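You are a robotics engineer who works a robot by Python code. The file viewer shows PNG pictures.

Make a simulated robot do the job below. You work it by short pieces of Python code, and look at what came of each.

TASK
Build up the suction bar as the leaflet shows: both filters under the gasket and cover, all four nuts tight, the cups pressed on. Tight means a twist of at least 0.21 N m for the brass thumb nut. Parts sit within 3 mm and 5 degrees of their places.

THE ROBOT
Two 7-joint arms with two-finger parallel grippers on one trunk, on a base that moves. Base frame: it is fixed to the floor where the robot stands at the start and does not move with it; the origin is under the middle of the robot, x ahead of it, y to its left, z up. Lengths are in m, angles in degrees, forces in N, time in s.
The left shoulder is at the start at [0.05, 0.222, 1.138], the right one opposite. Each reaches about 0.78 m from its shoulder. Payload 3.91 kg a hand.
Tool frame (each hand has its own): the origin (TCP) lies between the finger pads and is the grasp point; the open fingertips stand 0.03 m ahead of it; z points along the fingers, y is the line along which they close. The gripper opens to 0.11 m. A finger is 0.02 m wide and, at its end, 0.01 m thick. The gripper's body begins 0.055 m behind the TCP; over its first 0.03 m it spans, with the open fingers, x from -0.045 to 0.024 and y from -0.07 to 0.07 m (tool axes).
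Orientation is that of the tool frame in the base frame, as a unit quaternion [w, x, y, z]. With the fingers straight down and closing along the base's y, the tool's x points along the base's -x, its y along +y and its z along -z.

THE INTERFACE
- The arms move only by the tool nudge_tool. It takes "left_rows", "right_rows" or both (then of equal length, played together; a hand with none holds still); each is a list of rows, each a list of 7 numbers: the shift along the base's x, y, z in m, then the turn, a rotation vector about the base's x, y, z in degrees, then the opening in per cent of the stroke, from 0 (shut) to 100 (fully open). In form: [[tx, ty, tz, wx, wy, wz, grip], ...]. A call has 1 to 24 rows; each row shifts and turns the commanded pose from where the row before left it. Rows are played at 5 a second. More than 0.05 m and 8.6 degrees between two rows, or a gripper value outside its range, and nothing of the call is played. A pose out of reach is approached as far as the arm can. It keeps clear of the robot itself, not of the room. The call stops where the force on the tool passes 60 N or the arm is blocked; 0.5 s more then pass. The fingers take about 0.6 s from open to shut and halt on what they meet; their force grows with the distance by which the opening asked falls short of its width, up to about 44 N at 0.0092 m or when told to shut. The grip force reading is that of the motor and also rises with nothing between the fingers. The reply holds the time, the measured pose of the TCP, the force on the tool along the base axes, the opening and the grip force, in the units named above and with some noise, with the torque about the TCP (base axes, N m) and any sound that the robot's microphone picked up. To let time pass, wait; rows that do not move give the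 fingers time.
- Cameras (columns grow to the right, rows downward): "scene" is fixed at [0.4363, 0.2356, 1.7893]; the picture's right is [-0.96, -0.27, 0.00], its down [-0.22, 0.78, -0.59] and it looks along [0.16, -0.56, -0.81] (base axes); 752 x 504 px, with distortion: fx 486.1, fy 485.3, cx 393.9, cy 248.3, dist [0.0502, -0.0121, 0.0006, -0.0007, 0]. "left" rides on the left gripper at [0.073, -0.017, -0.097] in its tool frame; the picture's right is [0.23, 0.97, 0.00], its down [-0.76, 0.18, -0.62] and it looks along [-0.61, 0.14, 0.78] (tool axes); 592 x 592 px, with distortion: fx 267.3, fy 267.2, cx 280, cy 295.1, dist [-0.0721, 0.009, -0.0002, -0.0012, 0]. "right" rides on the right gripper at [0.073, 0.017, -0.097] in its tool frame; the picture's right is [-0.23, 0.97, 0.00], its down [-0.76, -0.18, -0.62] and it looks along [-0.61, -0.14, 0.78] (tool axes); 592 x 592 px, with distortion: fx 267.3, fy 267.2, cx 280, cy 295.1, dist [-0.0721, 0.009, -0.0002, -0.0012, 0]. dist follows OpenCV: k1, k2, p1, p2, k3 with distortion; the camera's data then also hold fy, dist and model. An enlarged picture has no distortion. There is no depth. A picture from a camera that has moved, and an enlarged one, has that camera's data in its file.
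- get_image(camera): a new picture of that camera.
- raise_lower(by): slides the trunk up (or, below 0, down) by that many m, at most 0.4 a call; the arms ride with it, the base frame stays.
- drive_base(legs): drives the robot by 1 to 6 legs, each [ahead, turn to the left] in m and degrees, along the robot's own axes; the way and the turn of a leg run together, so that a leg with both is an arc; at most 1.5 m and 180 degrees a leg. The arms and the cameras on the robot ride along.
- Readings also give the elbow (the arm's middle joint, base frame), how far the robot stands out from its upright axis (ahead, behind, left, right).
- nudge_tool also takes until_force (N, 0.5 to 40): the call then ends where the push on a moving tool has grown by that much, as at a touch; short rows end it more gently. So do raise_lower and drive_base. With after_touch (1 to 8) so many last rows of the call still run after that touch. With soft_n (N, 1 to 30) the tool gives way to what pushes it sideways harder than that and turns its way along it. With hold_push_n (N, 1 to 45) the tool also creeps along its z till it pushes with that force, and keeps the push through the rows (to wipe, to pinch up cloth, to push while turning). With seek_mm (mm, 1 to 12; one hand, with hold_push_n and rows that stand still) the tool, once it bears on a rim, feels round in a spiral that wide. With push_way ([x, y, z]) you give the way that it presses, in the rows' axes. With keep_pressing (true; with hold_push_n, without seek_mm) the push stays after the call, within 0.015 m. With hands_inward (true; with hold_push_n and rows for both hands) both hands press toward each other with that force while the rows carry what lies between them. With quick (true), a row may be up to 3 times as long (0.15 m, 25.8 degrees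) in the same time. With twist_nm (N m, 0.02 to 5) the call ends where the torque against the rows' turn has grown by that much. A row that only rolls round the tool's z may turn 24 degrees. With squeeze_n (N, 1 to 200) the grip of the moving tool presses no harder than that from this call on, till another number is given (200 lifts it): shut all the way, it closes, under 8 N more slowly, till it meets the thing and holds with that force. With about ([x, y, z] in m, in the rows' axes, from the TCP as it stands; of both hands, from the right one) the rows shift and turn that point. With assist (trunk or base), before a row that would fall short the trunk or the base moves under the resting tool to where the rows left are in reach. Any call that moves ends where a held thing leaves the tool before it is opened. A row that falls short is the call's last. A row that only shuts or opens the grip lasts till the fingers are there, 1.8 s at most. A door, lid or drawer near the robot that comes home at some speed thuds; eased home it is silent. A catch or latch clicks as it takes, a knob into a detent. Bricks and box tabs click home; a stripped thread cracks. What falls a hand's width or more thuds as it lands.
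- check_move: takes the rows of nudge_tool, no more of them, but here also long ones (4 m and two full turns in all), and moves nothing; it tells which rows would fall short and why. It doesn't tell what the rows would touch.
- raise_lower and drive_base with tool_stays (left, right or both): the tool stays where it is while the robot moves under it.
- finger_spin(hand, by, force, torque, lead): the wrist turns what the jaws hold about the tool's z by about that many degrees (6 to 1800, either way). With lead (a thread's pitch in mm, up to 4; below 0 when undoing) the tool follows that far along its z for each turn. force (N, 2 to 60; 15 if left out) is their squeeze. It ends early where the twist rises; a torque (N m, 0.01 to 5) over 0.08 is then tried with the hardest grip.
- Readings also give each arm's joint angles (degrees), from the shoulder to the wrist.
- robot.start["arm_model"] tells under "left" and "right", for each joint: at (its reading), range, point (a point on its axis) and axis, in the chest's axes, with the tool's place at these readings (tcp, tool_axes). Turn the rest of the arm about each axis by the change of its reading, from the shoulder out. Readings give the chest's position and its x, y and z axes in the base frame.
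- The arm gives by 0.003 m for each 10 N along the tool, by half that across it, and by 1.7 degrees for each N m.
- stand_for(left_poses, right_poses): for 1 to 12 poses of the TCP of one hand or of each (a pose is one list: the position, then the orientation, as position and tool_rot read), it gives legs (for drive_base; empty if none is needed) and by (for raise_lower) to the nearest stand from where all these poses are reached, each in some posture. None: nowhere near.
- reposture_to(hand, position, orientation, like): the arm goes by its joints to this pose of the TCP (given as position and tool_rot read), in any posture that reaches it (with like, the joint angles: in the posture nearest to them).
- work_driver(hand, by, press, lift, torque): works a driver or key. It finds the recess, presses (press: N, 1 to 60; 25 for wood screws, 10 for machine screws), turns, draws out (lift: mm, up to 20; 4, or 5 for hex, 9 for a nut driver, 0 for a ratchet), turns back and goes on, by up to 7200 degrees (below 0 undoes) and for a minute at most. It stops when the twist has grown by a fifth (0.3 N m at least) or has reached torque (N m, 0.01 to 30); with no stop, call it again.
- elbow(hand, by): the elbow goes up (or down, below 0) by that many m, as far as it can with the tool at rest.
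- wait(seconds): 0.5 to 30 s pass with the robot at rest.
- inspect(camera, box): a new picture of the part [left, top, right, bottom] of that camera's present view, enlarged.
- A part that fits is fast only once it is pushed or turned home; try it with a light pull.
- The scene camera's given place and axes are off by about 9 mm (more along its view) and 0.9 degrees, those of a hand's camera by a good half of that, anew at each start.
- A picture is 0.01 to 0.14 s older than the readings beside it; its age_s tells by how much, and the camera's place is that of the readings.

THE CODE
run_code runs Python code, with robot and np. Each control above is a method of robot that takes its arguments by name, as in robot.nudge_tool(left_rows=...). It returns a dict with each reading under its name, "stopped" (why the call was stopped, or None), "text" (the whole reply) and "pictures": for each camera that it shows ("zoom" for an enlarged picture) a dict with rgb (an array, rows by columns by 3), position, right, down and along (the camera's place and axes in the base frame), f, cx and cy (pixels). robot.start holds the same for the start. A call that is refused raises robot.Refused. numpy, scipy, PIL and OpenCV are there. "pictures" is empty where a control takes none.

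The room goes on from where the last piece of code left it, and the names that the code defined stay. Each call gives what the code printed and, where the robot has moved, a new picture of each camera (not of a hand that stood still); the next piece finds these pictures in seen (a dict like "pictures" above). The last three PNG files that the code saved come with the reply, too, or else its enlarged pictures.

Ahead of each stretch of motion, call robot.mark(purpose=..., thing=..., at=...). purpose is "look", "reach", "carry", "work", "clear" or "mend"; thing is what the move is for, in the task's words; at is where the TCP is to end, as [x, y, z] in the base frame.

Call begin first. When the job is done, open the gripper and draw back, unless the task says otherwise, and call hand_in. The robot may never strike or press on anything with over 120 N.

Request:
begin()

```text
The code runs in /workdir/runs/start0.
t: 0.0
left_position: [0.4038, 0.0172, 1.1374]
left_tool_rot: [0.0, -0.002, 1.0, -0.001]
left_contact_force: [-0.6, 0.8, 0.1]
left_ft_torque: [-0.03, -0.01, 0.0]
left_grip_width: 0.1101
left_gripper_force: 0.0
left_joint angles: [130.4, 14.2, -106.2, 87.7, -50.9, 88.0, -112.8]
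left_elbow: [0.2783, 0.2778, 1.3257]
right_position: [0.1828, -0.5458, 1.2015]
right_tool_rot: [0.0, 0.0, 1.0, 0.0]
right_contact_force: [-0.2, 0.4, 0.0]
right_ft_torque: [0.01, 0.01, -0.01]
right_grip_width: 0.1099
right_gripper_force: 0.0
right_joint angles: [122.8, 10.0, 62.9, 93.3, 55.2, 105.5, 63.9]
right_elbow: [0.2904, -0.2883, 1.3062]
trunk travel left (down, up): [-0.38, 0.102]
robot x, y, heading: [-0.0001, -0.0017, 0.0]
stands out: [0.448, 0.293, 0.341, 0.615]
chest position: [0.0003, -0.0001, 1.1383]
chest axes: [[1.0, 0.0, 0.0], [0.0, 1.0, 0.0], [0.0, 0.0, 1.0]]
at 0 s; pictures: scene, right, left
```

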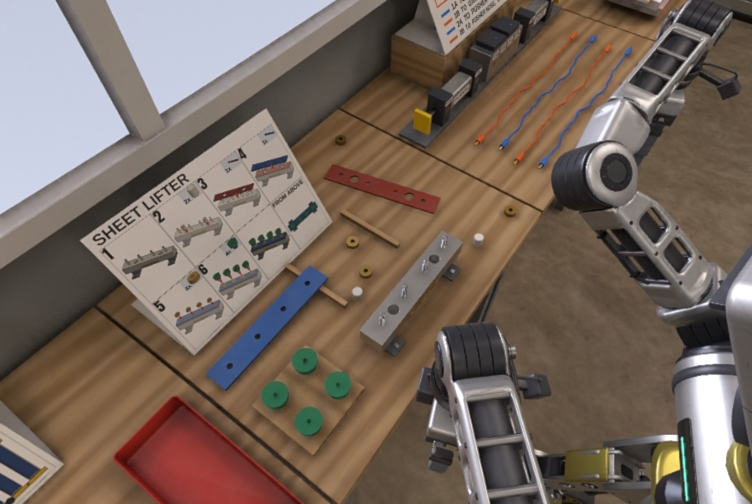

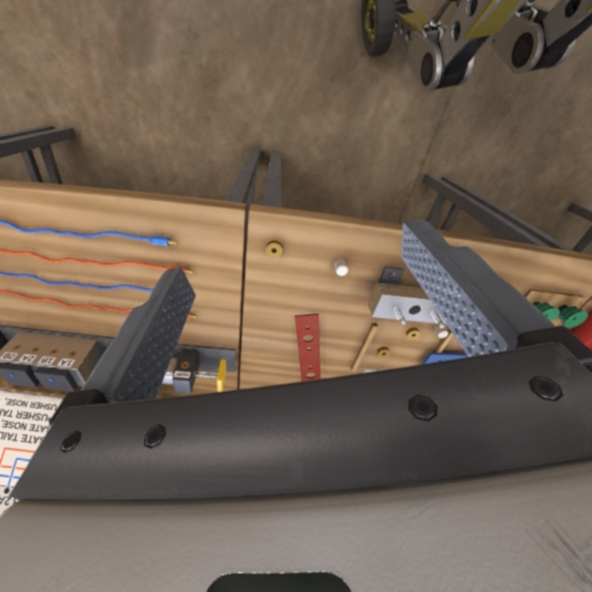

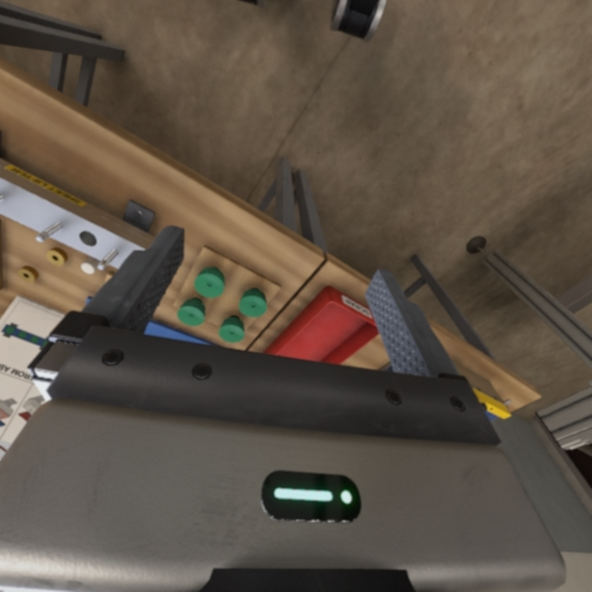

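```python
from PIL import Image
import cv2
def sv(p,name,scale=1):
    im=Image.fromarray(p['rgb'])
    if scale!=1: im=im.resize((int(im.width*scale),int(im.height*scale)),Image.LANCZOS)
    im.save(name)
r=robot.inspect(camera='scene',box=[70,100,340,360]); z1=r['pictures']['zoom']; print(z1['rgb'].shape,{k:v for k,v in z1.items() if k!='rgb'}); sv(z1,'a.png')
r=robot.inspect(camera='scene',box=[90,170,220,300]); sv(r['pictures']['zoom'],'b.png')
r=robot.inspect(camera='scene',box=[195,115,335,255]); sv(r['pictures']['zoom'],'c.png')
print(robot.start.keys())
print(robot.start['arm_model'])
print({k:v for k,v in robot.start['pictures']['scene'].items() if k!='rgb'})
```

```text
(503, 752, 3) {'position': array([0.4363, 0.2356, 1.7893]), 'right': array([-0.964, -0.266,  0.   ]), 'down': array([-0.2157,  0.7816, -0.5853]), 'along': array([ 0.1557, -0.5642, -0.8109]), 'f': 943.7, 'cx': 736.0, 'cy': 286.9, 'age_s': 0.114}
dict_keys(['stopped', 'text', 't', 'left_position', 'left_tool_rot', 'left_contact_force', 'left_ft_torque', 'left_grip_width', 'left_gripper_force', 'left_joint angles', 'left_elbow', 'right_position', 'right_tool_rot', 'right_contact_force', 'right_ft_torque', 'right_grip_width', 'right_gripper_force', 'right_joint angles', 'right_elbow', 'trunk travel left (down, up)', 'robot x, y, heading', 'stands out', 'chest position', 'chest axes', 'pictures', 'arm_model'])
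{'left': {'at': [130.44, 14.2, -106.16, 87.73, -50.9, 87.98, -112.76], 'range': [[-66.0, 170.0], [-23.0, 147.0], [-147.0, 147.0], [2.0, 144.0], [-164.0, 164.0], [-115.0, 115.0], [-172.0, 172.0]], 'point': [[0.05, 0.1578, 0.0], [0.05, 0.2222, 0.0], [0.1159, 0.2441, 0.0561], [0.2768, 0.2766, 0.1859], [0.3271, 0.1974, 0.1954], [0.4032, 0.0171, 0.1888], [0.4033, 0.017, 0.1338]], 'axis': [[0.0, -1.0, 0.0], [-0.6486, 0.0, 0.7611], [-0.7379, -0.2453, -0.6288], [0.571, 0.2698, -0.7753], [-0.3888, 0.9207, 0.0341], [0.9212, 0.389, 0.0004], [-0.0008, 0.0009, 1.0]], 'slides': [False, False, False, False, False, False, False], 'tcp': [0.4034, 0.0169, -0.0012], 'tool_axes': [[-1.0, -0.0023, -0.0008], [-0.0023, 1.0, -0.0009], [0.0008, -0.0009, -1.0]]}, 'right': {'at': [122.82, 9.99, 62.87, 93.27, 55.21, 105.54, 63.89], 'range': [[-66.0, 170.0], [-23.0, 147.0], [-147.0, 147.0], [2.0, 144.0], [-164.0, 164.0], [-115.0, 115.0], [-172.0, 172.0]], 'point': [[0.05, -0.1578, 0.0], [0.05, -0.2222, 0.0], [0.1239, -0.2377, 0.0477], [0.2888, -0.2914, 0.1649], [0.2658, -0.3756, 0.2006], [0.1829, -0.545, 0.2532], [0.1829, -0.5451, 0.1982]], 'axis': [[0.0, -1.0, 0.0], [0.5421, 0.0, -0.8403], [0.8276, -0.1735, 0.5338], [0.4159, -0.4491, -0.7908], [-0.4236, -0.8651, 0.2685], [0.8982, -0.4396, 0.0005], [0.0002, -0.0008, -1.0]], 'slides': [False, False, False, False, False, False, False], 'tcp': [0.1829, -0.5452, 0.0632], 'tool_axes': [[-1.0, -0.0006, -0.0002], [-0.0006, 1.0, -0.0008], [0.0002, -0.0008, -1.0]]}}
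{'position': array([0.4363, 0.2356, 1.7893]), 'right': array([-0.964, -0.266,  0.   ]), 'down': array([-0.2157,  0.7816, -0.5853]), 'along': array([ 0.1557, -0.5642, -0.8109]), 'f': 486.1, 'cx': 393.9, 'cy': 248.3, 'fy': 485.3, 'dist': array([ 0.0502, -0.0121,  0.0006, -0.0007,  0.    ]), 'model': 'radial', 'age_s': 0.114}
at 0 s; pictures: a.png, b.png, c.png
```

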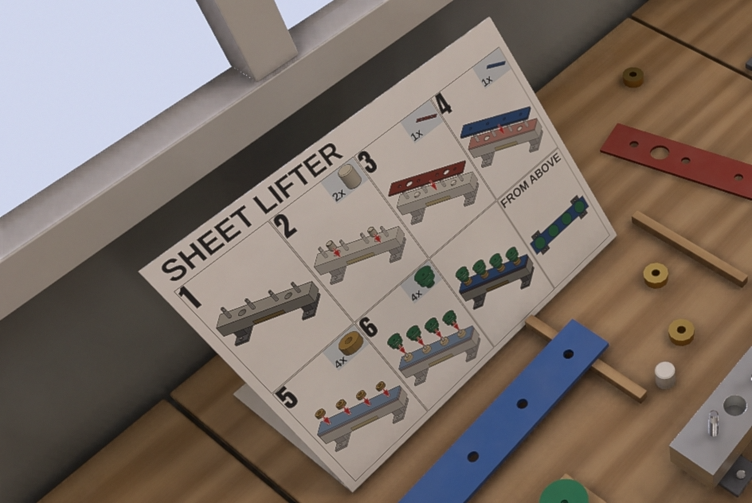

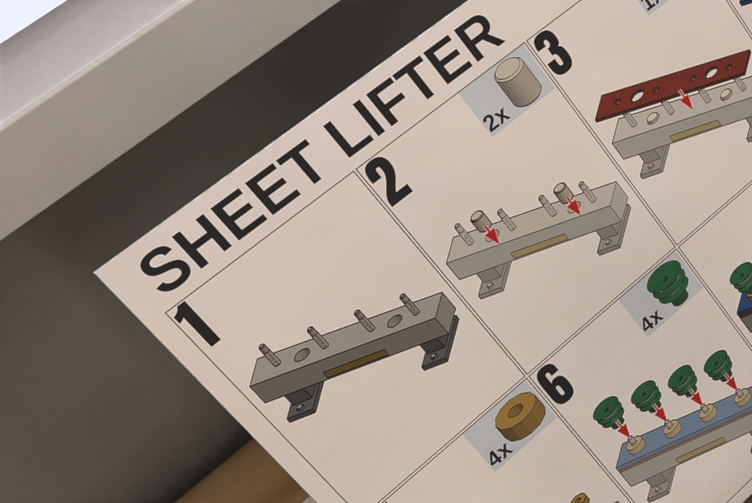

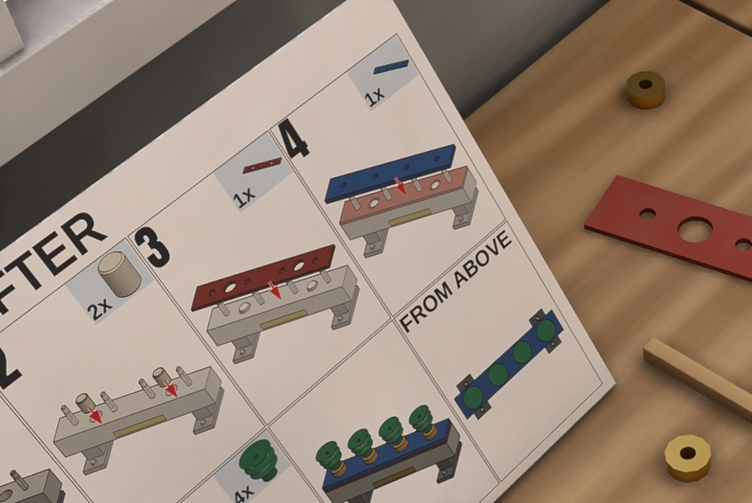

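```python
def zoom(cam,box,name=None):
    r=robot.inspect(camera=cam,box=[int(b) for b in box]); z=r['pictures']['zoom']
    if name: sv(z,name)
    return z
za=zoom('scene',[160,220,300,345],'a.png')
zb=zoom('scene',[340,220,500,370],'b.png')
zc=zoom('scene',[190,250,380,460],'c.png')
```

```text
at 0 s; pictures: a.png, b.png, c.png
```

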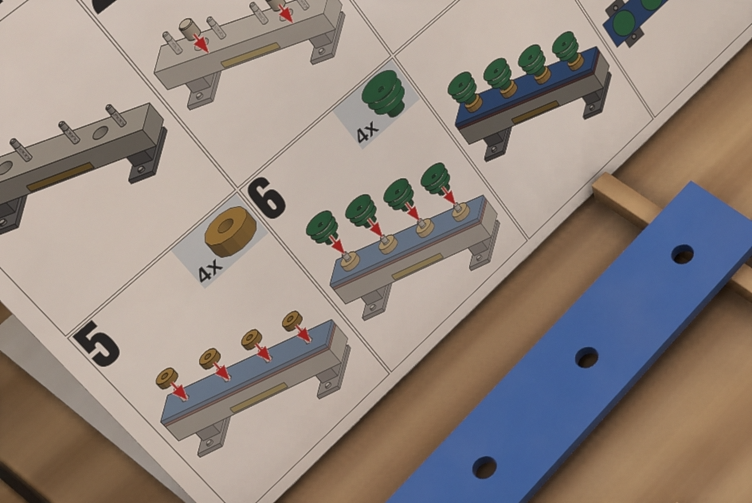

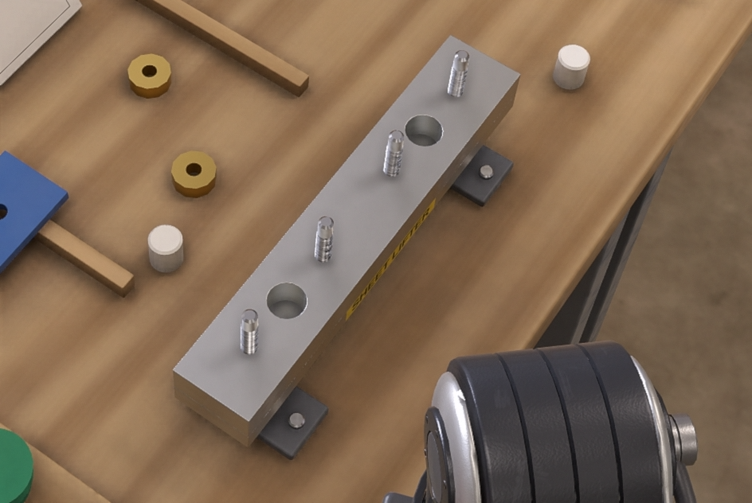

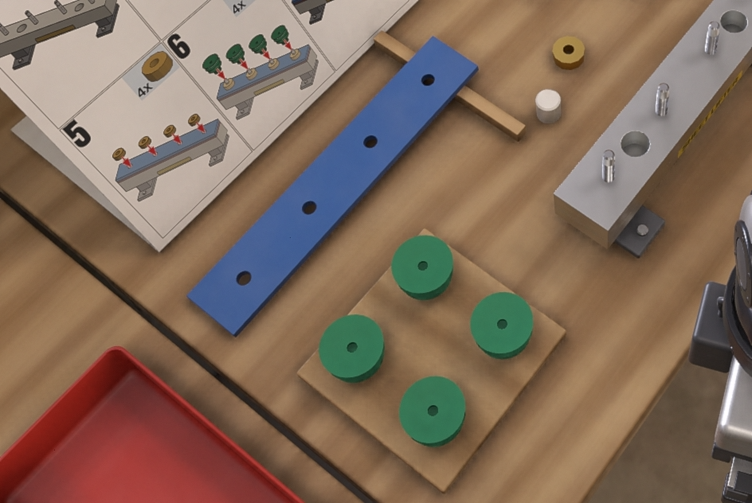

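```python
zd=zoom('scene',[315,125,465,255],'a.png')
ze=zoom('right',[250,230,460,380],'b.png')
zf=zoom('left',[0,150,290,360],'c.png')
```

```text
at 0 s; pictures: a.png, b.png, c.png
```

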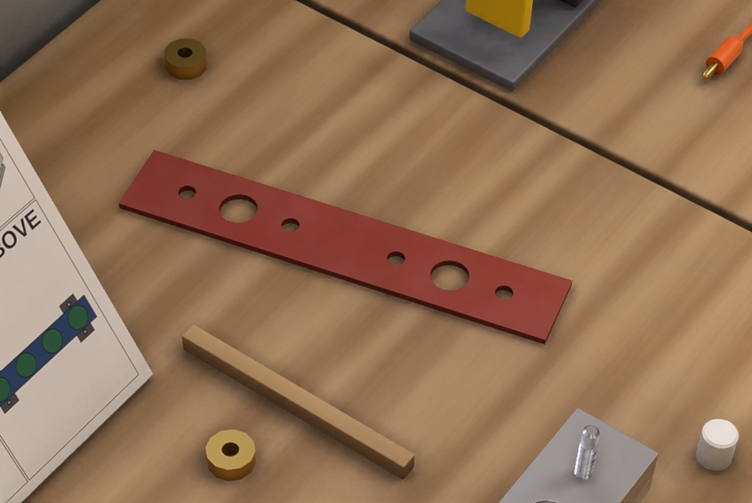

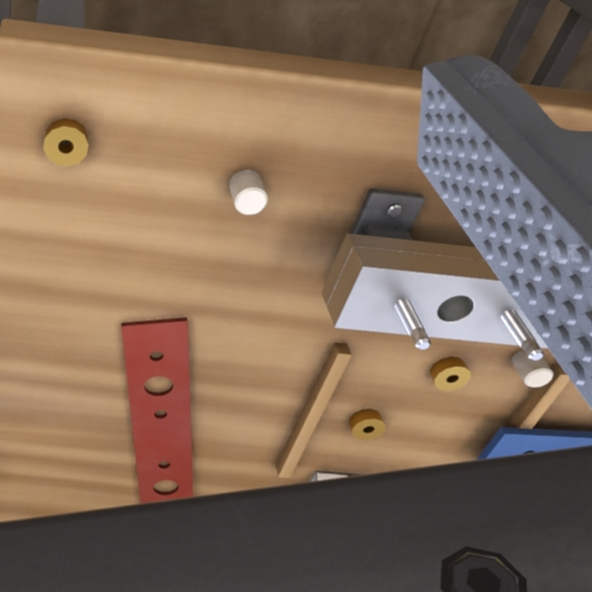

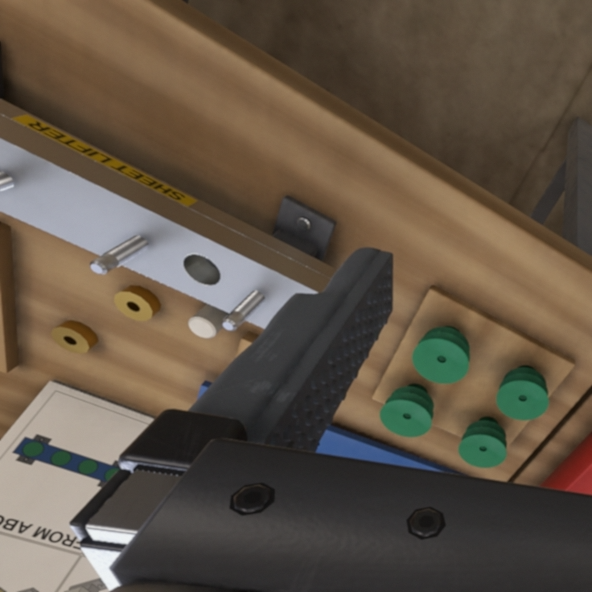

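```python
from scipy.spatial.transform import Rotation as Rot
def ray(p,u,v):
    f=p['f']; fy=p.get('fy',f)
    if 'dist' in p and p['dist'] is not None:
        K=np.array([[f,0,p['cx']],[0,fy,p['cy']],[0,0,1.]])
        x,y=cv2.undistortPoints(np.array([[[u,v]]],float),K,np.array(p['dist'],float))[0,0]
    else: x=(u-p['cx'])/f; y=(v-p['cy'])/fy
    d=np.array(p['along'])+x*np.array(p['right'])+y*np.array(p['down'])
    return np.array(p['position'],float),d/np.linalg.norm(d)
def onz(p,u,v,z):
    o,d=ray(p,u,v); return o+d*(z-o[2])/d[2]
def tri(obs):
    A=np.zeros((3,3));b=np.zeros(3);R=[]
    for p,u,v in obs:
        o,d=ray(p,u,v);M=np.eye(3)-np.outer(d,d);A+=M;b+=M@o;R.append((o,M))
    x=np.linalg.solve(A,b)
    return x,[round(float(np.linalg.norm(M@(x-o)))*1000,1) for o,M in R]
def proj(p,X):
    X=np.atleast_2d(X)-np.array(p['position'])
    x=X@np.array(p['right']);y=X@np.array(p['down']);z=X@np.array(p['along'])
    x=x/z;y=y/z
    if 'dist' in p and p['dist'] is not None:
        k1,k2,p1,p2,k3=p['dist'];r2=x*x+y*y;s=1+k1*r2+k2*r2*r2+k3*r2**3
        x,y=x*s+2*p1*x*y+p2*(r2+2*x*x),y*s+p1*(r2+2*y*y)+2*p2*x*y
    return np.stack([p['cx']+p['f']*x,p['cy']+p.get('fy',p['f'])*y],1)
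np.set_printoptions(precision=4,suppress=True,linewidth=150)
S0=robot.start['pictures']['scene']
C={'nutA':[(S0,510.5,210),(ze,66,146)],
'fil1':[(zb,573,56),(ze,250,200)],
'fil2':[(zb,165,240),(ze,538,376),(zf,203,326)],
'nutB':[(zb,194,169),(ze,452,378),(zf,133,306)],
'nutC':[(zb,149,70),(ze,368,429),(zf,71,341)],
'g1':[(zd,504,292),(ze,156,356)],'g2':[(zd,396,258),(ze,161,414)],'g3':[(zd,290,225),(ze,164,465)],
'poc1':[(zb,424,130),(ze,455,308)],'poc2':[(zb,287,300),(zf,201,269)],
'st1':[(zb,461,55),(ze,423,344)],'st2':[(zb,396,136),(ze,536,354)],'st3':[(zb,325,222),(zf,98,267)],'st4':[(zb,250,316),(zf,230,325)],
'scr1':[(zb,486,171),(ze,394,210)],'scr2':[(zb,296,420),(zf,304,223)],
'cup1':[(zc,422,265),(zf,407,416)],'cup2':[(zc,502,324),(zf,441,359)],'cup3':[(zc,351,347),(zf,483,449)],'cup4':[(zc,432,410),(zf,522,398)]}
for k,o in C.items(): print(k,*tri(o))
for k in ['fil2','nutB','nutC']: print(k,*tri(C[k][1:]))
```

```text
nutA [ 0.3586 -0.6018  0.8496] [9.9, 9.9]
fil1 [ 0.4209 -0.482   0.8686] [10.4, 10.4]
fil2 [ 0.6446 -0.2615  0.8716] [15.0, 7.5, 12.8]
nutB [ 0.6464 -0.326   0.8591] [14.8, 7.2, 12.4]
nutC [ 0.7032 -0.3969  0.8573] [14.7, 7.4, 12.7]
g1 [ 0.5794 -0.5747  0.849 ] [8.9, 8.9]
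g2 [ 0.6558 -0.5829  0.8507] [8.9, 8.9]
g3 [ 0.7332 -0.5924  0.8514] [8.5, 8.5]
poc1 [ 0.5046 -0.356   0.9227] [9.0, 9.0]
poc2 [ 0.5707 -0.2479  0.8721] [0.1, 0.1]
st1 [ 0.4921 -0.3917  0.9618] [8.3, 8.3]
st2 [ 0.517  -0.3194  0.9633] [8.5, 8.5]
st3 [ 0.5553 -0.2844  0.9177] [1.4, 1.4]
st4 [ 0.582  -0.2047  0.9211] [0.9, 0.9]
scr1 [ 0.4609 -0.3783  0.8583] [10.3, 10.3]
scr2 [ 0.5527 -0.2026  0.7933] [2.1, 2.1]
cup1 [ 0.7142 -0.0927  0.8551] [4.3, 4.3]
cup2 [ 0.6325 -0.0631  0.854 ] [4.1, 4.1]
cup3 [ 0.7411 -0.0102  0.86  ] [5.1, 5.1]
cup4 [0.66   0.0189 0.859 ] [5.4, 5.4]
fil2 [ 0.6298 -0.2582  0.8769] [4.7, 4.7]
nutB [ 0.6324 -0.3217  0.8638] [4.4, 4.4]
nutC [ 0.6886 -0.3911  0.8615] [5.0, 5.0]
at 0 s; pictures: none, as the robot has not moved
```

```python
def q2R(q): return Rot.from_quat([q[1],q[2],q[3],q[0]]).as_matrix()
def R2q(R):
    q=Rot.from_matrix(R).as_quat(); return [float(q[3]),float(q[0]),float(q[1]),float(q[2])]
r=robot.inspect(camera='right',box=[240,220,340,320]); print(r.keys()); print(r['text']); print({k:v for k,v in r['pictures']['zoom'].items() if k!='rgb'})
for i in range(4):
    r=robot.get_image(camera='right'); print({k:v for k,v in r['pictures']['right'].items() if k!='rgb'})
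print(r.keys(), r['text'])
z=zoom('right',[100,200,420,420],'a.png')
z=zoom('right',[300,0,592,292],'b.png')
z=zoom('scene',[500,300,752,504],'c.png')
```

```text
dict_keys(['stopped', 'text', '5.86 times; it has an f, cx and cy of its own', 'pictures'])
5.86 times; it has an f, cx and cy of its own
{'position': array([ 0.1098, -0.5276,  1.2981]), 'right': array([ 0.2281,  0.9737, -0.001 ]), 'down': array([ 0.762 , -0.1778,  0.6227]), 'along': array([ 0.6062, -0.1429, -0.7824]), 'f': 1567.5, 'cx': 235.9, 'cy': 444.9, 'age_s': 0.102}
{'position': array([ 0.1098, -0.5276,  1.2981]), 'right': array([ 0.2281,  0.9737, -0.001 ]), 'down': array([ 0.762 , -0.1778,  0.6227]), 'along': array([ 0.6062, -0.1429, -0.7824]), 'f': 267.3, 'cx': 280.0, 'cy': 295.1, 'fy': 267.2, 'dist': array([-0.0721,  0.009 , -0.0002, -0.0012,  0.    ]), 'model': 'radial', 'age_s': 0.102}
{'position': array([ 0.1098, -0.5276,  1.2981]), 'right': array([ 0.2281,  0.9737, -0.001 ]), 'down': array([ 0.762 , -0.1778,  0.6227]), 'along': array([ 0.6062, -0.1429, -0.7824]), 'f': 267.3, 'cx': 280.0, 'cy': 295.1, 'fy': 267.2, 'dist': array([-0.0721,  0.009 , -0.0002, -0.0012,  0.    ]), 'model': 'radial', 'age_s': 0.102}
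{'position': array([ 0.1098, -0.5276,  1.2981]), 'right': array([ 0.2281,  0.9737, -0.001 ]), 'down': array([ 0.762 , -0.1778,  0.6227]), 'along': array([ 0.6062, -0.1429, -0.7824]), 'f': 267.3, 'cx': 280.0, 'cy': 295.1, 'fy': 267.2, 'dist': array([-0.0721,  0.009 , -0.0002, -0.0012,  0.    ]), 'model': 'radial', 'age_s': 0.102}
{'position': array([ 0.1098, -0.5276,  1.2981]), 'right': array([ 0.2281,  0.9737, -0.001 ]), 'down': array([ 0.762 , -0.1778,  0.6227]), 'along': array([ 0.6062, -0.1429, -0.7824]), 'f': 267.3, 'cx': 280.0, 'cy': 295.1, 'fy': 267.2, 'dist': array([-0.0721,  0.009 , -0.0002, -0.0012,  0.    ]), 'model': 'radial', 'age_s': 0.102}
dict_keys(['stopped', 'text', 'taken', 'pictures']) taken
at 0 s; pictures: a.png, b.png, c.png
```

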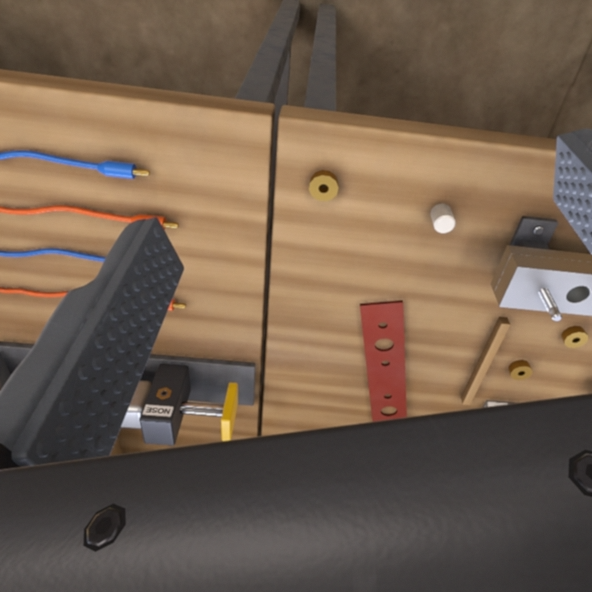

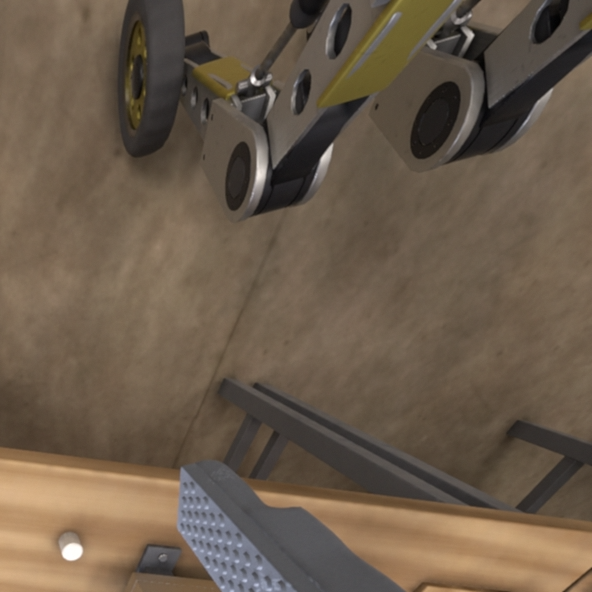

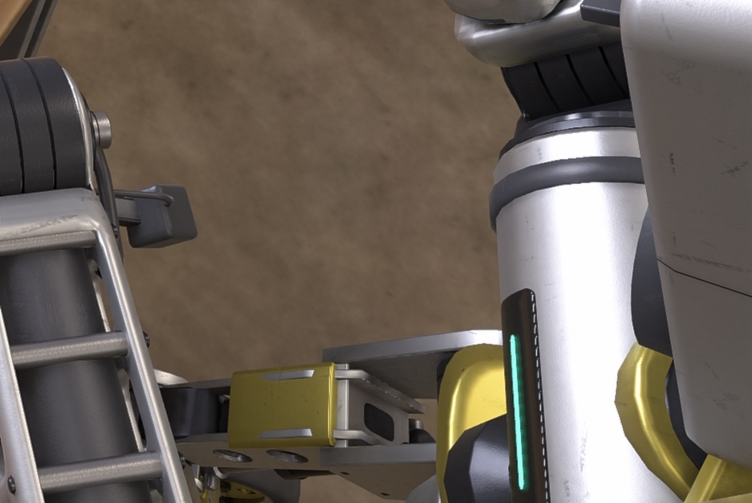

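```python
from scipy.ndimage import map_coordinates, gaussian_filter
from scipy.optimize import least_squares
from PIL import ImageDraw
def full(cam): return robot.get_image(camera=cam)['pictures'][cam]
def zoomat(cam,X,half=None,F=None):
    F=F or full(cam); u,v=proj(F,X)[0]; H,W=F['rgb'].shape[:2]
    hw=half or W/12+1; hh=hw*H/W
    u=np.clip(u,hw,W-hw); v=np.clip(v,hh,H-hh)
    return zoom(cam,[u-hw,v-hh,u+hw,v+hh])
def samp(img,uv):
    return np.stack([map_coordinates(img[...,c],[uv[:,1],uv[:,0]],order=1,mode='nearest') for c in range(3)],-1)
def fitcirc(p,X,r0,tol=0.3,search=0.002,arc=None,pf=None):
    pf=pf or proj
    img=gaussian_filter(p['rgb'].astype(float),(0.8,0.8,0))
    th=np.linspace(0,2*np.pi,72,endpoint=False) if arc is None else np.radians(np.linspace(arc[0],arc[1],60))
    D=np.stack([np.cos(th),np.sin(th),0*th],1); X=np.array(X,float)
    px=np.linalg.norm(X-p['position'])/p['f']
    best=(-1,)
    st=max(px*0.8,search/8)
    for dx in np.arange(-search,search+1e-9,st):
        for dy in np.arange(-search,search+1e-9,st):
            c=X+[dx,dy,0]; rs=np.arange(r0*(1-tol)-st,r0*(1+tol)+st*1.5,st*0.7)
            P=(c[None,None]+rs[:,None,None]*D[None]).reshape(-1,3)
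            I=samp(img,pf(p,P)).reshape(len(rs),len(th),3)
            g=np.sqrt(np.linalg.norm(I[2:]-I[:-2],axis=2)).mean(1); k=g.argmax()
            if g[k]>best[0]: best=(g[k],c,rs[k+1])
    _,c,r=best
    for it in range(2):
        w=max(2.5*px,st*1.5); rs=np.linspace(r-w,r+w,41)
        P=(c[None,None]+rs[:,None,None]*D[None]).reshape(-1,3)
        I=samp(img,pf(p,P)).reshape(len(rs),len(th),3)
        g=np.linalg.norm(I[4:]-I[:-4],axis=2); g=gaussian_filter(g,(2,0)); re=rs[2+g.argmax(0)]; wt=np.sqrt(g.max(0)/g.max())
        E=c[:2]+re[:,None]*D[:,:2]
        s=least_squares(lambda a:wt*(np.linalg.norm(E-a[:2],axis=1)-a[2])/px,[c[0],c[1],r],loss='soft_l1',f_scale=0.4,x_scale=1e-3)
        c=np.array([s.x[0],s.x[1],c[2]]); r=s.x[2]
    return c,r,float(np.sqrt(np.mean(s.fun**2)))
def tile(p,c,r,label,size=190,pf=None,k=2.2):
    pf=pf or proj
    th=np.linspace(0,2*np.pi,24,endpoint=False); uv=pf(p,c+r*np.stack([np.cos(th),np.sin(th),0*th],1)); m=pf(p,c)[0]
    h=max(np.abs(uv-m).max()*k,15)
    s=size/(2*h); M=np.array([[s,0,-(m[0]-h)*s],[0,s,-(m[1]-h)*s]])
    im=Image.fromarray(cv2.warpAffine(p['rgb'],M,(size,size),flags=cv2.INTER_CUBIC)); d=ImageDraw.Draw(im)
    for a in (uv-m+h)*s: d.ellipse([a[0]-.8,a[1]-.8,a[0]+.8,a[1]+.8],fill=(255,0,255))
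    d.text((2,2),label,fill=(255,255,0)); return im
def sheet(T,name,n=5):
    s=T[0].width; W=Image.new('RGB',(s*min(n,len(T)),s*((len(T)+n-1)//n)))
    for i,t in enumerate(T): W.paste(t,(i%n*s,i//n*s))
    W.save(name)
OBS=[]
def addobs(cam,p,name,uv,sig=0.15,tag=None):
    o,d=ray(p,*uv); Rm=np.stack([p['right'],p['down'],p['along']],1); U,_,Vt=np.linalg.svd(Rm); dc=np.linalg.solve(Rm,d)
    OBS.append(dict(cam=cam,R=U@Vt,t=np.array(p['position'],float),name=name,xy=dc[:2]/dc[2],sig=sig/(486 if cam=='scene' else 267),tag=tag or (cam,tuple(np.round(p['position'],4)))))
L=[('scene',S0,'nutA',510.5,210,.86,.0035),('right',ze,'nutA',66,146,.86,.0035),
('scene',zb,'fil1',573,56,.87,.008),('right',ze,'fil1',250,200,.87,.008),
('scene',zb,'fil2',165,240,.87,.008),('right',ze,'fil2',538,376,.87,.008),('left',zf,'fil2',203,326,.87,.008),
('scene',zb,'nutB',194,169,.86,.0035),('right',ze,'nutB',452,378,.86,.0035),('left',zf,'nutB',133,306,.86,.0035),
('scene',zb,'nutC',149,70,.86,.0035),('right',ze,'nutC',368,429,.86,.0035),('left',zf,'nutC',71,341,.86,.0035),
('scene',zd,'nutD',185,52,.86,.0035),
('scene',zd,'g1',504,292,.853,.0048),('right',ze,'g1',156,356,.853,.0048),('scene',zd,'g2',396,258,.853,.0048),('right',ze,'g2',161,414,.853,.0048),('scene',zd,'g3',290,225,.853,.0048),('right',ze,'g3',164,465,.853,.0048),('scene',zd,'g4',187,191,.853,.0048),
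('scene',zd,'G1',449,275,.853,.011),('right',ze,'G1',159,385,.853,.011),('scene',zd,'G2',238,208,.853,.011),('right',ze,'G2',166,487,.853,.011),
('scene',zb,'poc1',424,130,.92,.010),('right',ze,'poc1',455,308,.92,.010),('scene',zb,'poc2',287,300,.92,.010),('left',zf,'poc2',201,269,.92,.010),
('scene',zc,'cup1',422,265,.89,.019),('left',zf,'cup1',407,416,.89,.019),('scene',zc,'cup2',502,324,.89,.019),('left',zf,'cup2',441,359,.89,.019),
('scene',zc,'cup3',351,347,.89,.019),('left',zf,'cup3',483,449,.89,.019),('scene',zc,'cup4',432,410,.89,.019),('left',zf,'cup4',522,398,.89,.019),
('scene',zc,'c1',428,79,.86,.0045),('scene',zc,'c2',370,141,.86,.0045),('scene',zc,'c3',309,207,.86,.0045),('scene',zc,'c4',244,278,.86,.0045)]
T=[];RES=[]
for cam,p,n,u,v,z,r0 in L:
    X=onz(p,u,v,z); q=zoomat(cam,X); c,r,e=fitcirc(q,X,r0,tol=0.25,search=0.0015); RES.append((cam,q,n,c,r,e))
    T.append(tile(q,c,r,f'{cam} {n} {r*2000:.1f} e{e:.2f}',size=150))
sheet(T,'a.png',7)
```

```text
at 0 s; pictures: a.png
```

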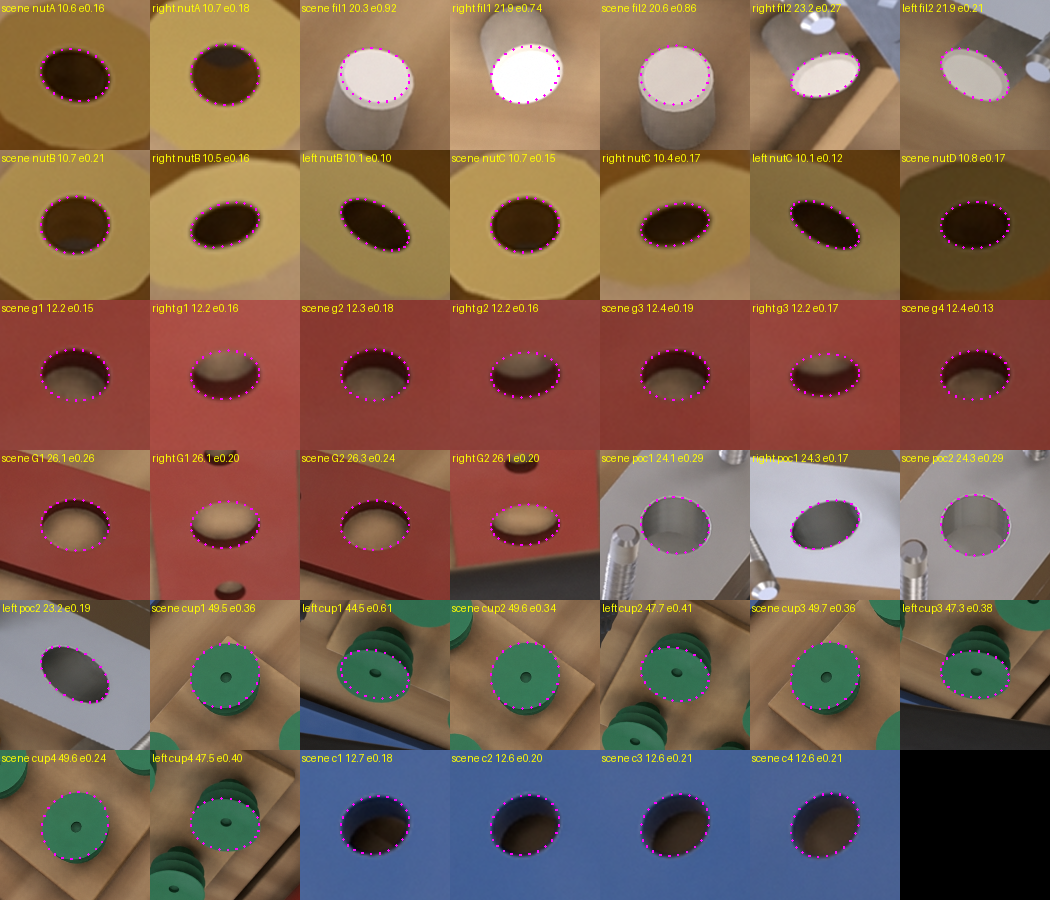

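```python
OBS.clear();T=[]
for cam,q,n,c,r,e in RES:
    if n.startswith('fil'): addobs(cam,q,n,proj(q,c)[0],sig=0.6); continue
    if n.startswith('cup'):
        c,r,e=fitcirc(q,c,0.0038,search=0.002); T.append(tile(q,c,r,f'{cam} {n} {r*2000:.1f}',size=150))
    addobs(cam,q,n,proj(q,c)[0],sig=0.08)
sheet(T,'a.png',8)
CAL={k:np.zeros(6) for k in ['scene','left','right']}
LM={}
GROUPS=[['nutA','nutB','nutC','nutD'],['g1','g2','g3','g4','G1','G2'],['cup1','cup2','cup3','cup4'],['poc1','poc2'],['fil1','fil2']]
ZPRI={'c1':.862,'c2':.86,'c3':.858,'c4':.856}
POSE={}
EXTRA=[]
def BA(verbose=True,ps=(0.0004,0.0012)):
    names=sorted({o['name'] for o in OBS}); tags=sorted({o['tag'] for o in OBS if o['cam']!='scene'},key=str)
    for n in names:
        if n not in LM:
            o=[o for o in OBS if o['name']==n][0]; d=o['R']@np.r_[o['xy'],1]; LM[n]=o['t']+d*(0.87-o['t'][2])/d[2]
    cams=['scene','left','right']; ni={n:i for i,n in enumerate(names)}; ti={t:i for i,t in enumerate(tags)}
    x0=np.r_[np.concatenate([CAL[c] for c in cams]),np.concatenate([LM[n] for n in names]),np.zeros(6*len(tags))]
    ci=np.array([cams.index(o['cam']) for o in OBS]); li=np.array([ni[o['name']] for o in OBS]); pi=np.array([ti.get(o['tag'],len(tags)) for o in OBS])
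    Rs=np.array([o['R'] for o in OBS]); ts=np.array([o['t'] for o in OBS]); xy=np.array([o['xy'] for o in OBS]); sg=np.array([o['sig'] for o in OBS])
    pri=np.array([[.005,.005,.009,.009,.009,.009],[.003,.003,.005,.005,.005,.005],[.003,.003,.005,.005,.005,.005]])
    def f(x):
        cal=x[:18].reshape(3,6); P=x[18:18+3*len(names)].reshape(-1,3); D=np.vstack([x[18+3*len(names):].reshape(-1,6),np.zeros(6)])
        dl=cal[ci]+D[pi]
        Xc=np.einsum('nji,nj->ni',Rs,P[li]-ts)-dl[:,:3]; Xc=Rot.from_rotvec(-dl[:,3:]).apply(Xc)
        res=[((Xc[:,:2]/Xc[:,2:]-xy)/sg[:,None]).ravel(),(cal/pri).ravel(),(D[:-1]/np.repeat(ps,3)).ravel()]
        for g in GROUPS:
            zz=np.array([P[ni[n],2] for n in g if n in ni])
            if len(zz)>1: res.append((zz-zz.mean())/0.0001)
        res.append(np.array([(P[ni[n],2]-z)/0.02 for n,z in ZPRI.items() if n in ni]))
        Pd={n:P[ni[n]] for n in names}
        for e in EXTRA: res.append(np.atleast_1d(e(Pd,cal)))
        return np.concatenate(res)
    s=least_squares(f,x0,x_scale=1e-3,loss='soft_l1',f_scale=2.5)
    x=s.x; cov=np.linalg.pinv(s.jac.T@s.jac); sd=np.sqrt(np.diag(cov))
    for i,c in enumerate(cams):
        CAL[c]=x[6*i:6*i+6]
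        if verbose: print(c,np.round(CAL[c][:3]*1000,1),np.round(np.degrees(CAL[c][3:]),2),'sd',np.round(sd[6*i:6*i+3]*1000,1),np.round(np.degrees(sd[6*i+3:6*i+6]),2))
    rr=np.linalg.norm(s.fun[:2*len(OBS)].reshape(-1,2),axis=1)
    for i,n in enumerate(names):
        LM[n]=x[18+3*i:21+3*i]
        if verbose is True or (verbose and n in verbose): print(n,LM[n],'sd',np.round(sd[18+3*i:21+3*i]*1000,1),'res',np.round(rr[li==i],1))
    for i,t in enumerate(tags): POSE[t]=x[18+3*len(names)+6*i:][:6]
    if verbose: print('cost',round(s.cost,1),'n',len(OBS))
BA()
def cor(cam,p,usepose=True):
    d=CAL[cam]+(POSE.get((cam,tuple(np.round(p['position'],4))),0) if usepose else 0)
    Rm=np.stack([p['right'],p['down'],p['along']],1); U,_,Vt=np.linalg.svd(Rm); Rm=U@Vt
    q=dict(p); q['position']=np.array(p['position'])+Rm@d[:3]; Rn=Rm@Rot.from_rotvec(d[3:]).as_matrix()
    q['right'],q['down'],q['along']=Rn.T; return q
```

```text
scene [ 1.3 -2.5 10.9] [-0.67  1.21 -0.67] sd [3.7 3.5 6.1] [0.17 0.23 0.17]
left [ 3.1  2.  -6.2] [ 0.08 -0.39 -0.09] sd [2.7 2.2 3.9] [0.15 0.18 0.17]
right [-1.3 -0.9  7.8] [ 0.19 -0.17 -0.26] sd [2.9 2.4 4.2] [0.14 0.22 0.17]
G1 [ 0.5937 -0.575   0.8547] sd [5.1 4.  5.3] res [0.2 0.2]
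G2 [ 0.7435 -0.5923  0.8547] sd [6.2 4.4 5.3] res [0.1 0. ]
c1 [ 0.7443 -0.2611  0.862 ] sd [ 8.1 11.3 20. ] res [0.]
c2 [ 0.7703 -0.1891  0.86  ] sd [ 8.6  9.8 20. ] res [0.]
c3 [ 0.7963 -0.1173  0.858 ] sd [ 9.1  8.5 20. ] res [0.]
c4 [ 0.8221 -0.0458  0.856 ] sd [ 9.6  7.3 20. ] res [0.]
cup1 [ 0.6751 -0.0818  0.8954] sd [5.1 3.  4.9] res [0.7 0.8]
cup2 [ 0.5995 -0.0541  0.8954] sd [4.5 3.  4.9] res [0.3 0.3]
cup3 [ 0.7029 -0.0061  0.8955] sd [5.3 3.4 4.9] res [1.5 2.2]
cup4 [0.6269 0.0213 0.8954] sd [4.6 3.4 4.9] res [1.3 1.5]
fil1 [ 0.4033 -0.4823  0.8747] sd [3.9 3.3 5.2] res [0.4 0.3]
fil2 [ 0.6307 -0.2647  0.8747] sd [5.  2.9 5.2] res [0.6 0.2 0.4]
g1 [ 0.5562 -0.5707  0.8547] sd [4.8 3.9 5.3] res [0.1 0.2]
g2 [ 0.6312 -0.5793  0.8547] sd [5.3 4.1 5.3] res [0.2 0.3]
g3 [ 0.7061 -0.5879  0.8547] sd [5.9 4.3 5.3] res [0.1 0.1]
g4 [ 0.7811 -0.5966  0.8547] sd [6.5 4.5 5.3] res [0.]
nutA [ 0.3411 -0.5966  0.862 ] sd [3.7 3.9 5.3] res [0.4 0.3]
nutB [ 0.6316 -0.3279  0.862 ] sd [5.  2.9 5.3] res [0.1 0.1 0.1]
nutC [ 0.685  -0.3968  0.862 ] sd [5.5 3.3 5.3] res [0.5 0.3 0.3]
nutD [ 0.8235 -0.7178  0.862 ] sd [7.1 5.6 5.3] res [0.]
poc1 [ 0.4874 -0.3601  0.9223] sd [3.9 2.7 4.7] res [0.4 0.3]
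poc2 [ 0.539  -0.2187  0.9224] sd [4.1 2.5 4.7] res [0.3 0.2]
cost 16.6 n 41
at 0 s; pictures: a.png
```

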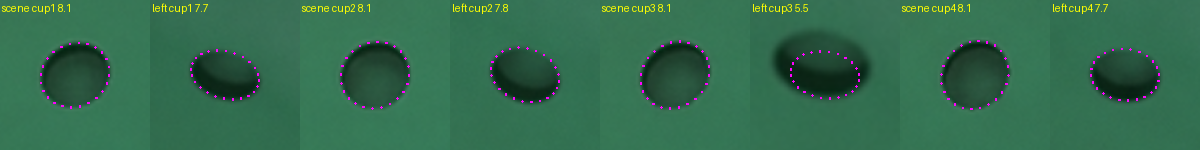

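```python
OBS[:]=[o for o in OBS if not(o['cam']=='left' and o['name']=='cup3')]; BA(False)
Sc=cor('scene',S0)
a=LM['poc2']-LM['poc1']; a[2]=0; U=a/np.linalg.norm(a); V=np.array([U[1],-U[0],0]); O=(LM['poc1']+LM['poc2'])/2; O[2]=0
print('U',U,'V',V,'yaw',np.degrees(np.arctan2(V[1],V[0])),O)
def W2T(X): X=np.asarray(X)-O; return np.array([X@V,X@U,X[...,2]]).T
def T2W(v,u,z): return O+v*V+u*U+np.array([0,0,z])
def topview(p,z,vr,ur,res=0.001):
    vs=np.arange(vr[1],vr[0],-res); us=np.arange(ur[1],ur[0],-res)
    P=O+vs[:,None,None]*V+us[None,:,None]*U+np.array([0,0,z])
    uv=proj(p,P.reshape(-1,3)).reshape(len(vs),len(us),2).astype(np.float32)
    im=Image.fromarray(cv2.remap(p['rgb'],uv[...,0],uv[...,1],cv2.INTER_CUBIC)); d=ImageDraw.Draw(im)
    for v in np.arange(np.ceil(vr[0]*10),vr[1]*10+.01)/10: y=(vr[1]-v)/res; d.line([0,y,im.width,y],fill=(0,255,255)); d.text((2,y),f'v{v:.1f}',fill=(255,255,0))
    for u in np.arange(np.ceil(ur[0]*10),ur[1]*10+.01)/10: x=(ur[1]-u)/res; d.line([x,0,x,im.height],fill=(0,255,255)); d.text((x+2,12),f'u{u:.1f}',fill=(255,255,0))
    return im
topview(Sc,0.85,(-0.2,0.55),(-0.5,0.55)).save('a.png')
topview(cor('right',robot.start['pictures']['right']),0.0,(-1.0,0.6),(-0.9,0.9),0.002).save('b.png')
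topview(cor('left',robot.start['pictures']['left']),0.0,(-1.0,0.6),(-0.9,0.9),0.002).save('c.png')
for n in LM: print(n,W2T(LM[n]))
print('robot',W2T([0,0,0]))
z1c=cor('scene',z1)
print('leaflet bottom',W2T(onz(z1c,352,491,.85)),W2T(onz(z1c,616,236,.85)))
for z in [.95,1.0,1.02,1.05,1.08]: print(z,W2T(onz(z1c,139,270,z)),W2T(onz(z1c,489,17,z)))
```

```text
U [0.3429 0.9394 0.    ] V [ 0.9394 -0.3429  0.    ] yaw -20.05508122853312 [ 0.515  -0.2893  0.    ]
G1 [ 0.1741 -0.2409  0.8534]
G2 [ 0.3212 -0.2057  0.8534]
c1 [0.2075 0.1067 0.862 ]
c2 [0.2073 0.1835 0.86  ]
c3 [0.2071 0.2599 0.858 ]
c4 [0.2068 0.3361 0.856 ]
cup1 [0.0808 0.2516 0.8953]
cup2 [0.     0.2516 0.8953]
cup3 [0.0809 0.3322 0.8953]
cup4 [0.     0.3321 0.8953]
fil1 [-0.0371 -0.2191  0.8735]
fil2 [0.1024 0.0638 0.8735]
g1 [ 0.1373 -0.2498  0.8534]
g2 [ 0.2109 -0.232   0.8534]
g3 [ 0.2844 -0.2144  0.8534]
g4 [ 0.3581 -0.1968  0.8534]
nutA [-0.0564 -0.3479  0.8607]
nutB [0.1249 0.0047 0.8607]
nutC [ 0.1989 -0.0418  0.8607]
nutD [ 0.4397 -0.2963  0.8607]
poc1 [ 0.     -0.0753  0.9212]
poc2 [0.     0.0753 0.9212]
robot [-0.583   0.0952  0.    ]
leaflet bottom [0.2849 0.3594 0.85  ] [ 0.2791 -0.0632  0.85  ]
0.95 [0.6046 0.3317 0.95  ] [ 0.5967 -0.1947  0.95  ]
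1.0 [0.5534 0.3393 1.    ] [ 0.5459 -0.1555  1.    ]
1.02 [0.5329 0.3423 1.02  ] [ 0.5256 -0.1398  1.02  ]
1.05 [0.5021 0.3469 1.05  ] [ 0.4952 -0.1163  1.05  ]
1.08 [0.4714 0.3515 1.08  ] [ 0.4647 -0.0928  1.08  ]
at 0 s; pictures: a.png, b.png, c.png
```

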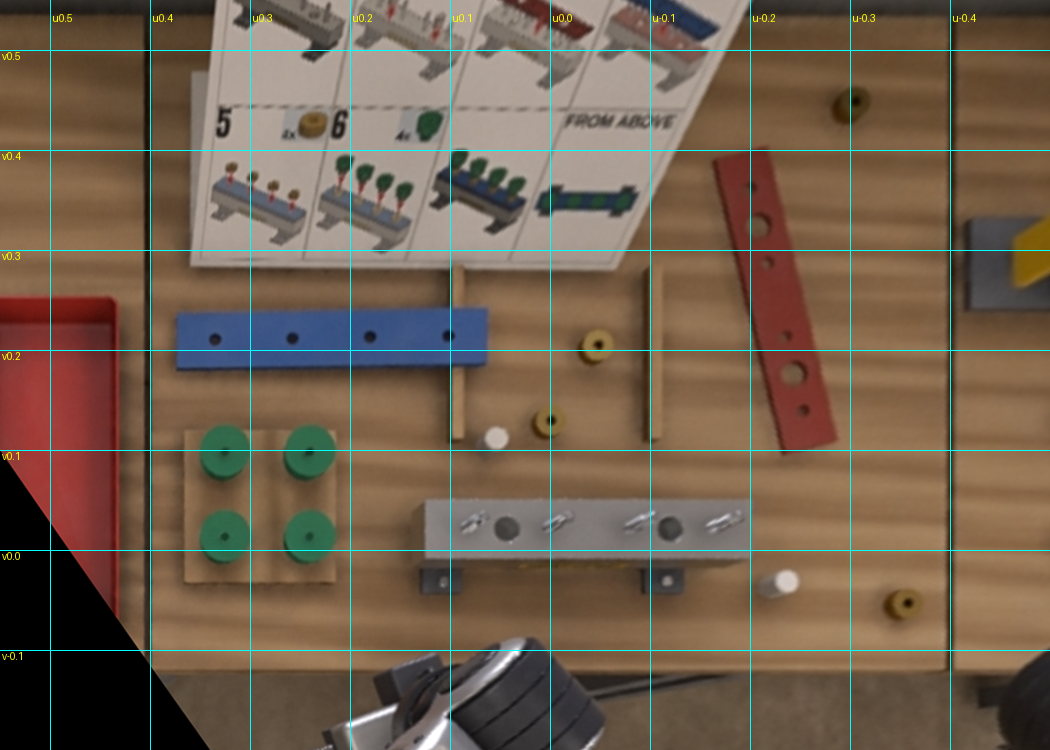

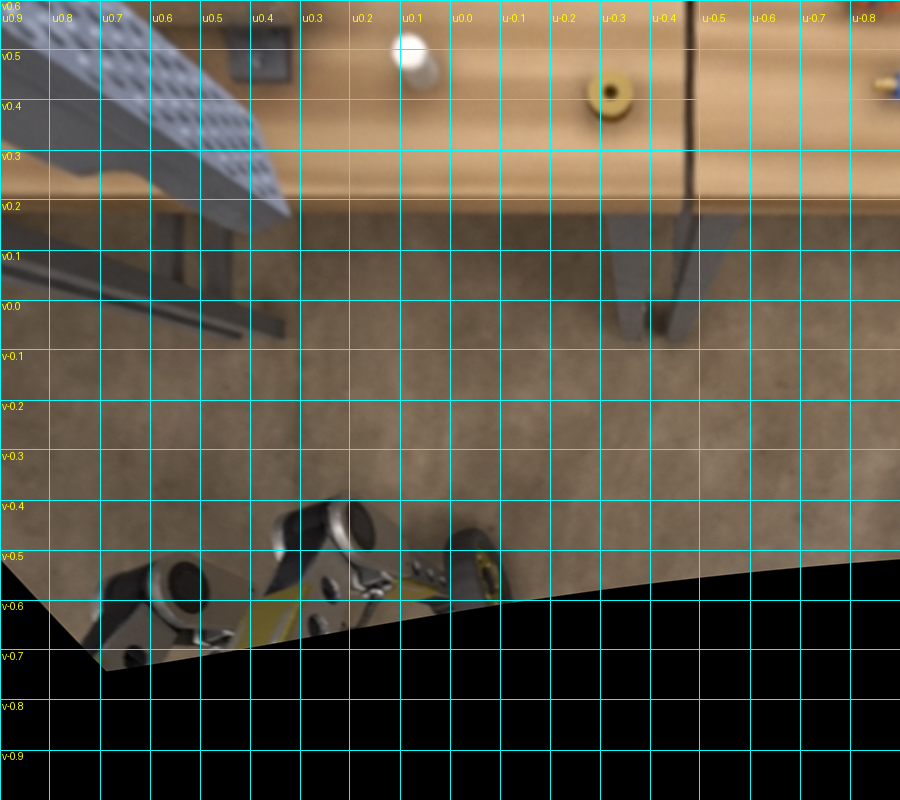

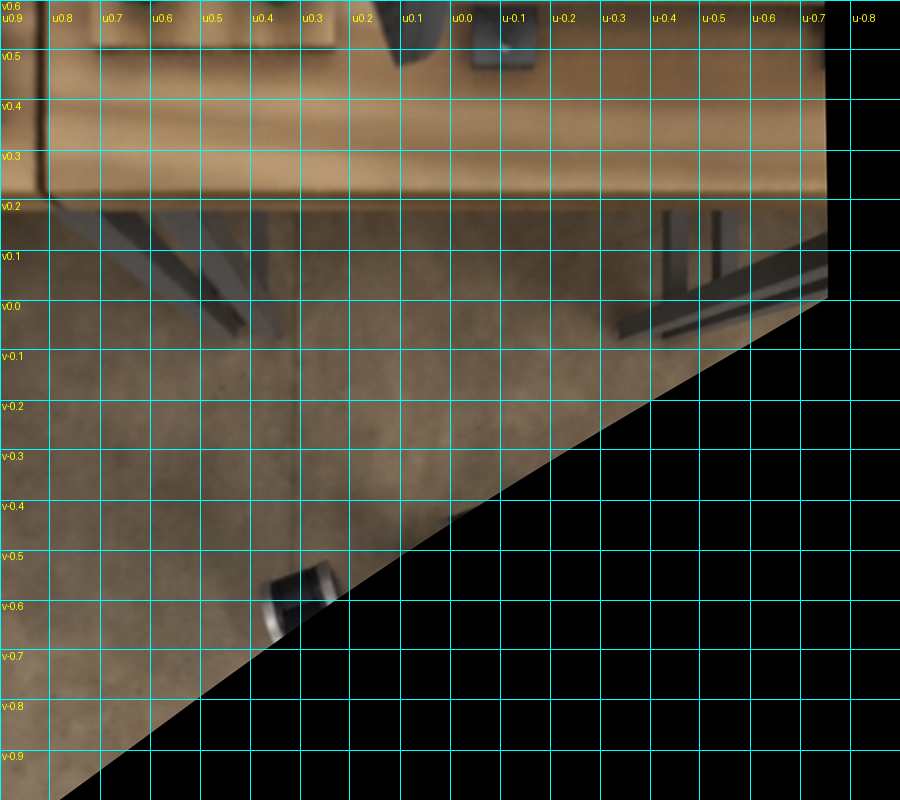

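```python
z=cor('scene',zoom('scene',[480,290,752,504])); im=Image.fromarray(z['rgb']); d=ImageDraw.Draw(im)
for h in [.5,.6,.7,.8,.85,.9,1.0]:
    for x in [0,.08,.16,.24]:
        u,v=proj(z,[x,0,h])[0]; d.ellipse([u-2,v-2,u+2,v+2],fill=(255,0,0)); d.text((u+3,v),f'{x},{h}',fill=(255,255,0))
im.save('a.png')
R0=cor('right',robot.start['pictures']['right']);L0=cor('left',robot.start['pictures']['left'])
print('left knee',tri([(R0,530,70),(L0,354,36)]))
YT=np.degrees(np.arctan2(V[1],V[0]))
def Rdown(yt,tilt=0): return Rot.from_euler('z',yt+YT,degrees=True).as_matrix()@Rot.from_euler('y',-tilt,degrees=True).as_matrix()@np.diag([-1.,1,-1])
def pose(v,u,z,yt,tilt=0): return [float(a) for a in T2W(v,u,z)]+R2q(Rdown(yt,tilt))
Rp=[pose(-.037,-.219,.89,0),pose(0,-.075,.96,0),pose(.248,-.223,.88,13.5),pose(0,0,1.0,90),pose(0,0,.95,90),pose(-.056,-.348,.88,45),pose(0,-.1125,.97,90)]
Lp=[pose(.102,.064,.89,0),pose(0,.075,.96,0),pose(.207,.221,.88,90),pose(0,0,.95,90),pose(.125,0,.88,30),pose(0,-.1125,1.0,90),pose(0,.33,.91,90),pose(.08,.25,.91,90)]
print(robot.stand_for(left_poses=Lp,right_poses=Rp))
print(robot.stand_for(left_poses=Lp,right_poses=Rp+[pose(.425,-.296,.88,0,30)]))
print(robot.stand_for(right_poses=[pose(.44,-.296,.88,0,0)]))
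print(robot.stand_for(right_poses=[pose(.425,-.296,.88,0,30)]))
```

```text
left knee (array([0.1862, 0.1378, 0.4134]), [4.6, 4.6])
{'stopped': None, 'text': 'legs: [[0.0, -45.0], [0.3182, 0.0], [0.0, 30.0]]\nby: -0.2', 'legs': [[0.0, -45.0], [0.3182, 0.0], [0.0, 30.0]], 'by': -0.2, 'pictures': {}}
{'stopped': None, 'text': 'legs: None\nby: None', 'legs': None, 'by': None, 'pictures': {}}
{'stopped': None, 'text': 'legs: None\nby: None', 'legs': None, 'by': None, 'pictures': {}}
{'stopped': None, 'text': 'legs: [[0.0, -63.4], [0.3354, 0.0], [0.0, 93.4]]\nby: -0.1', 'legs': [[0.0, -63.4], [0.3354, 0.0], [0.0, 93.4]], 'by': -0.1, 'pictures': {}}
at 0 s; pictures: scene, a.png
```

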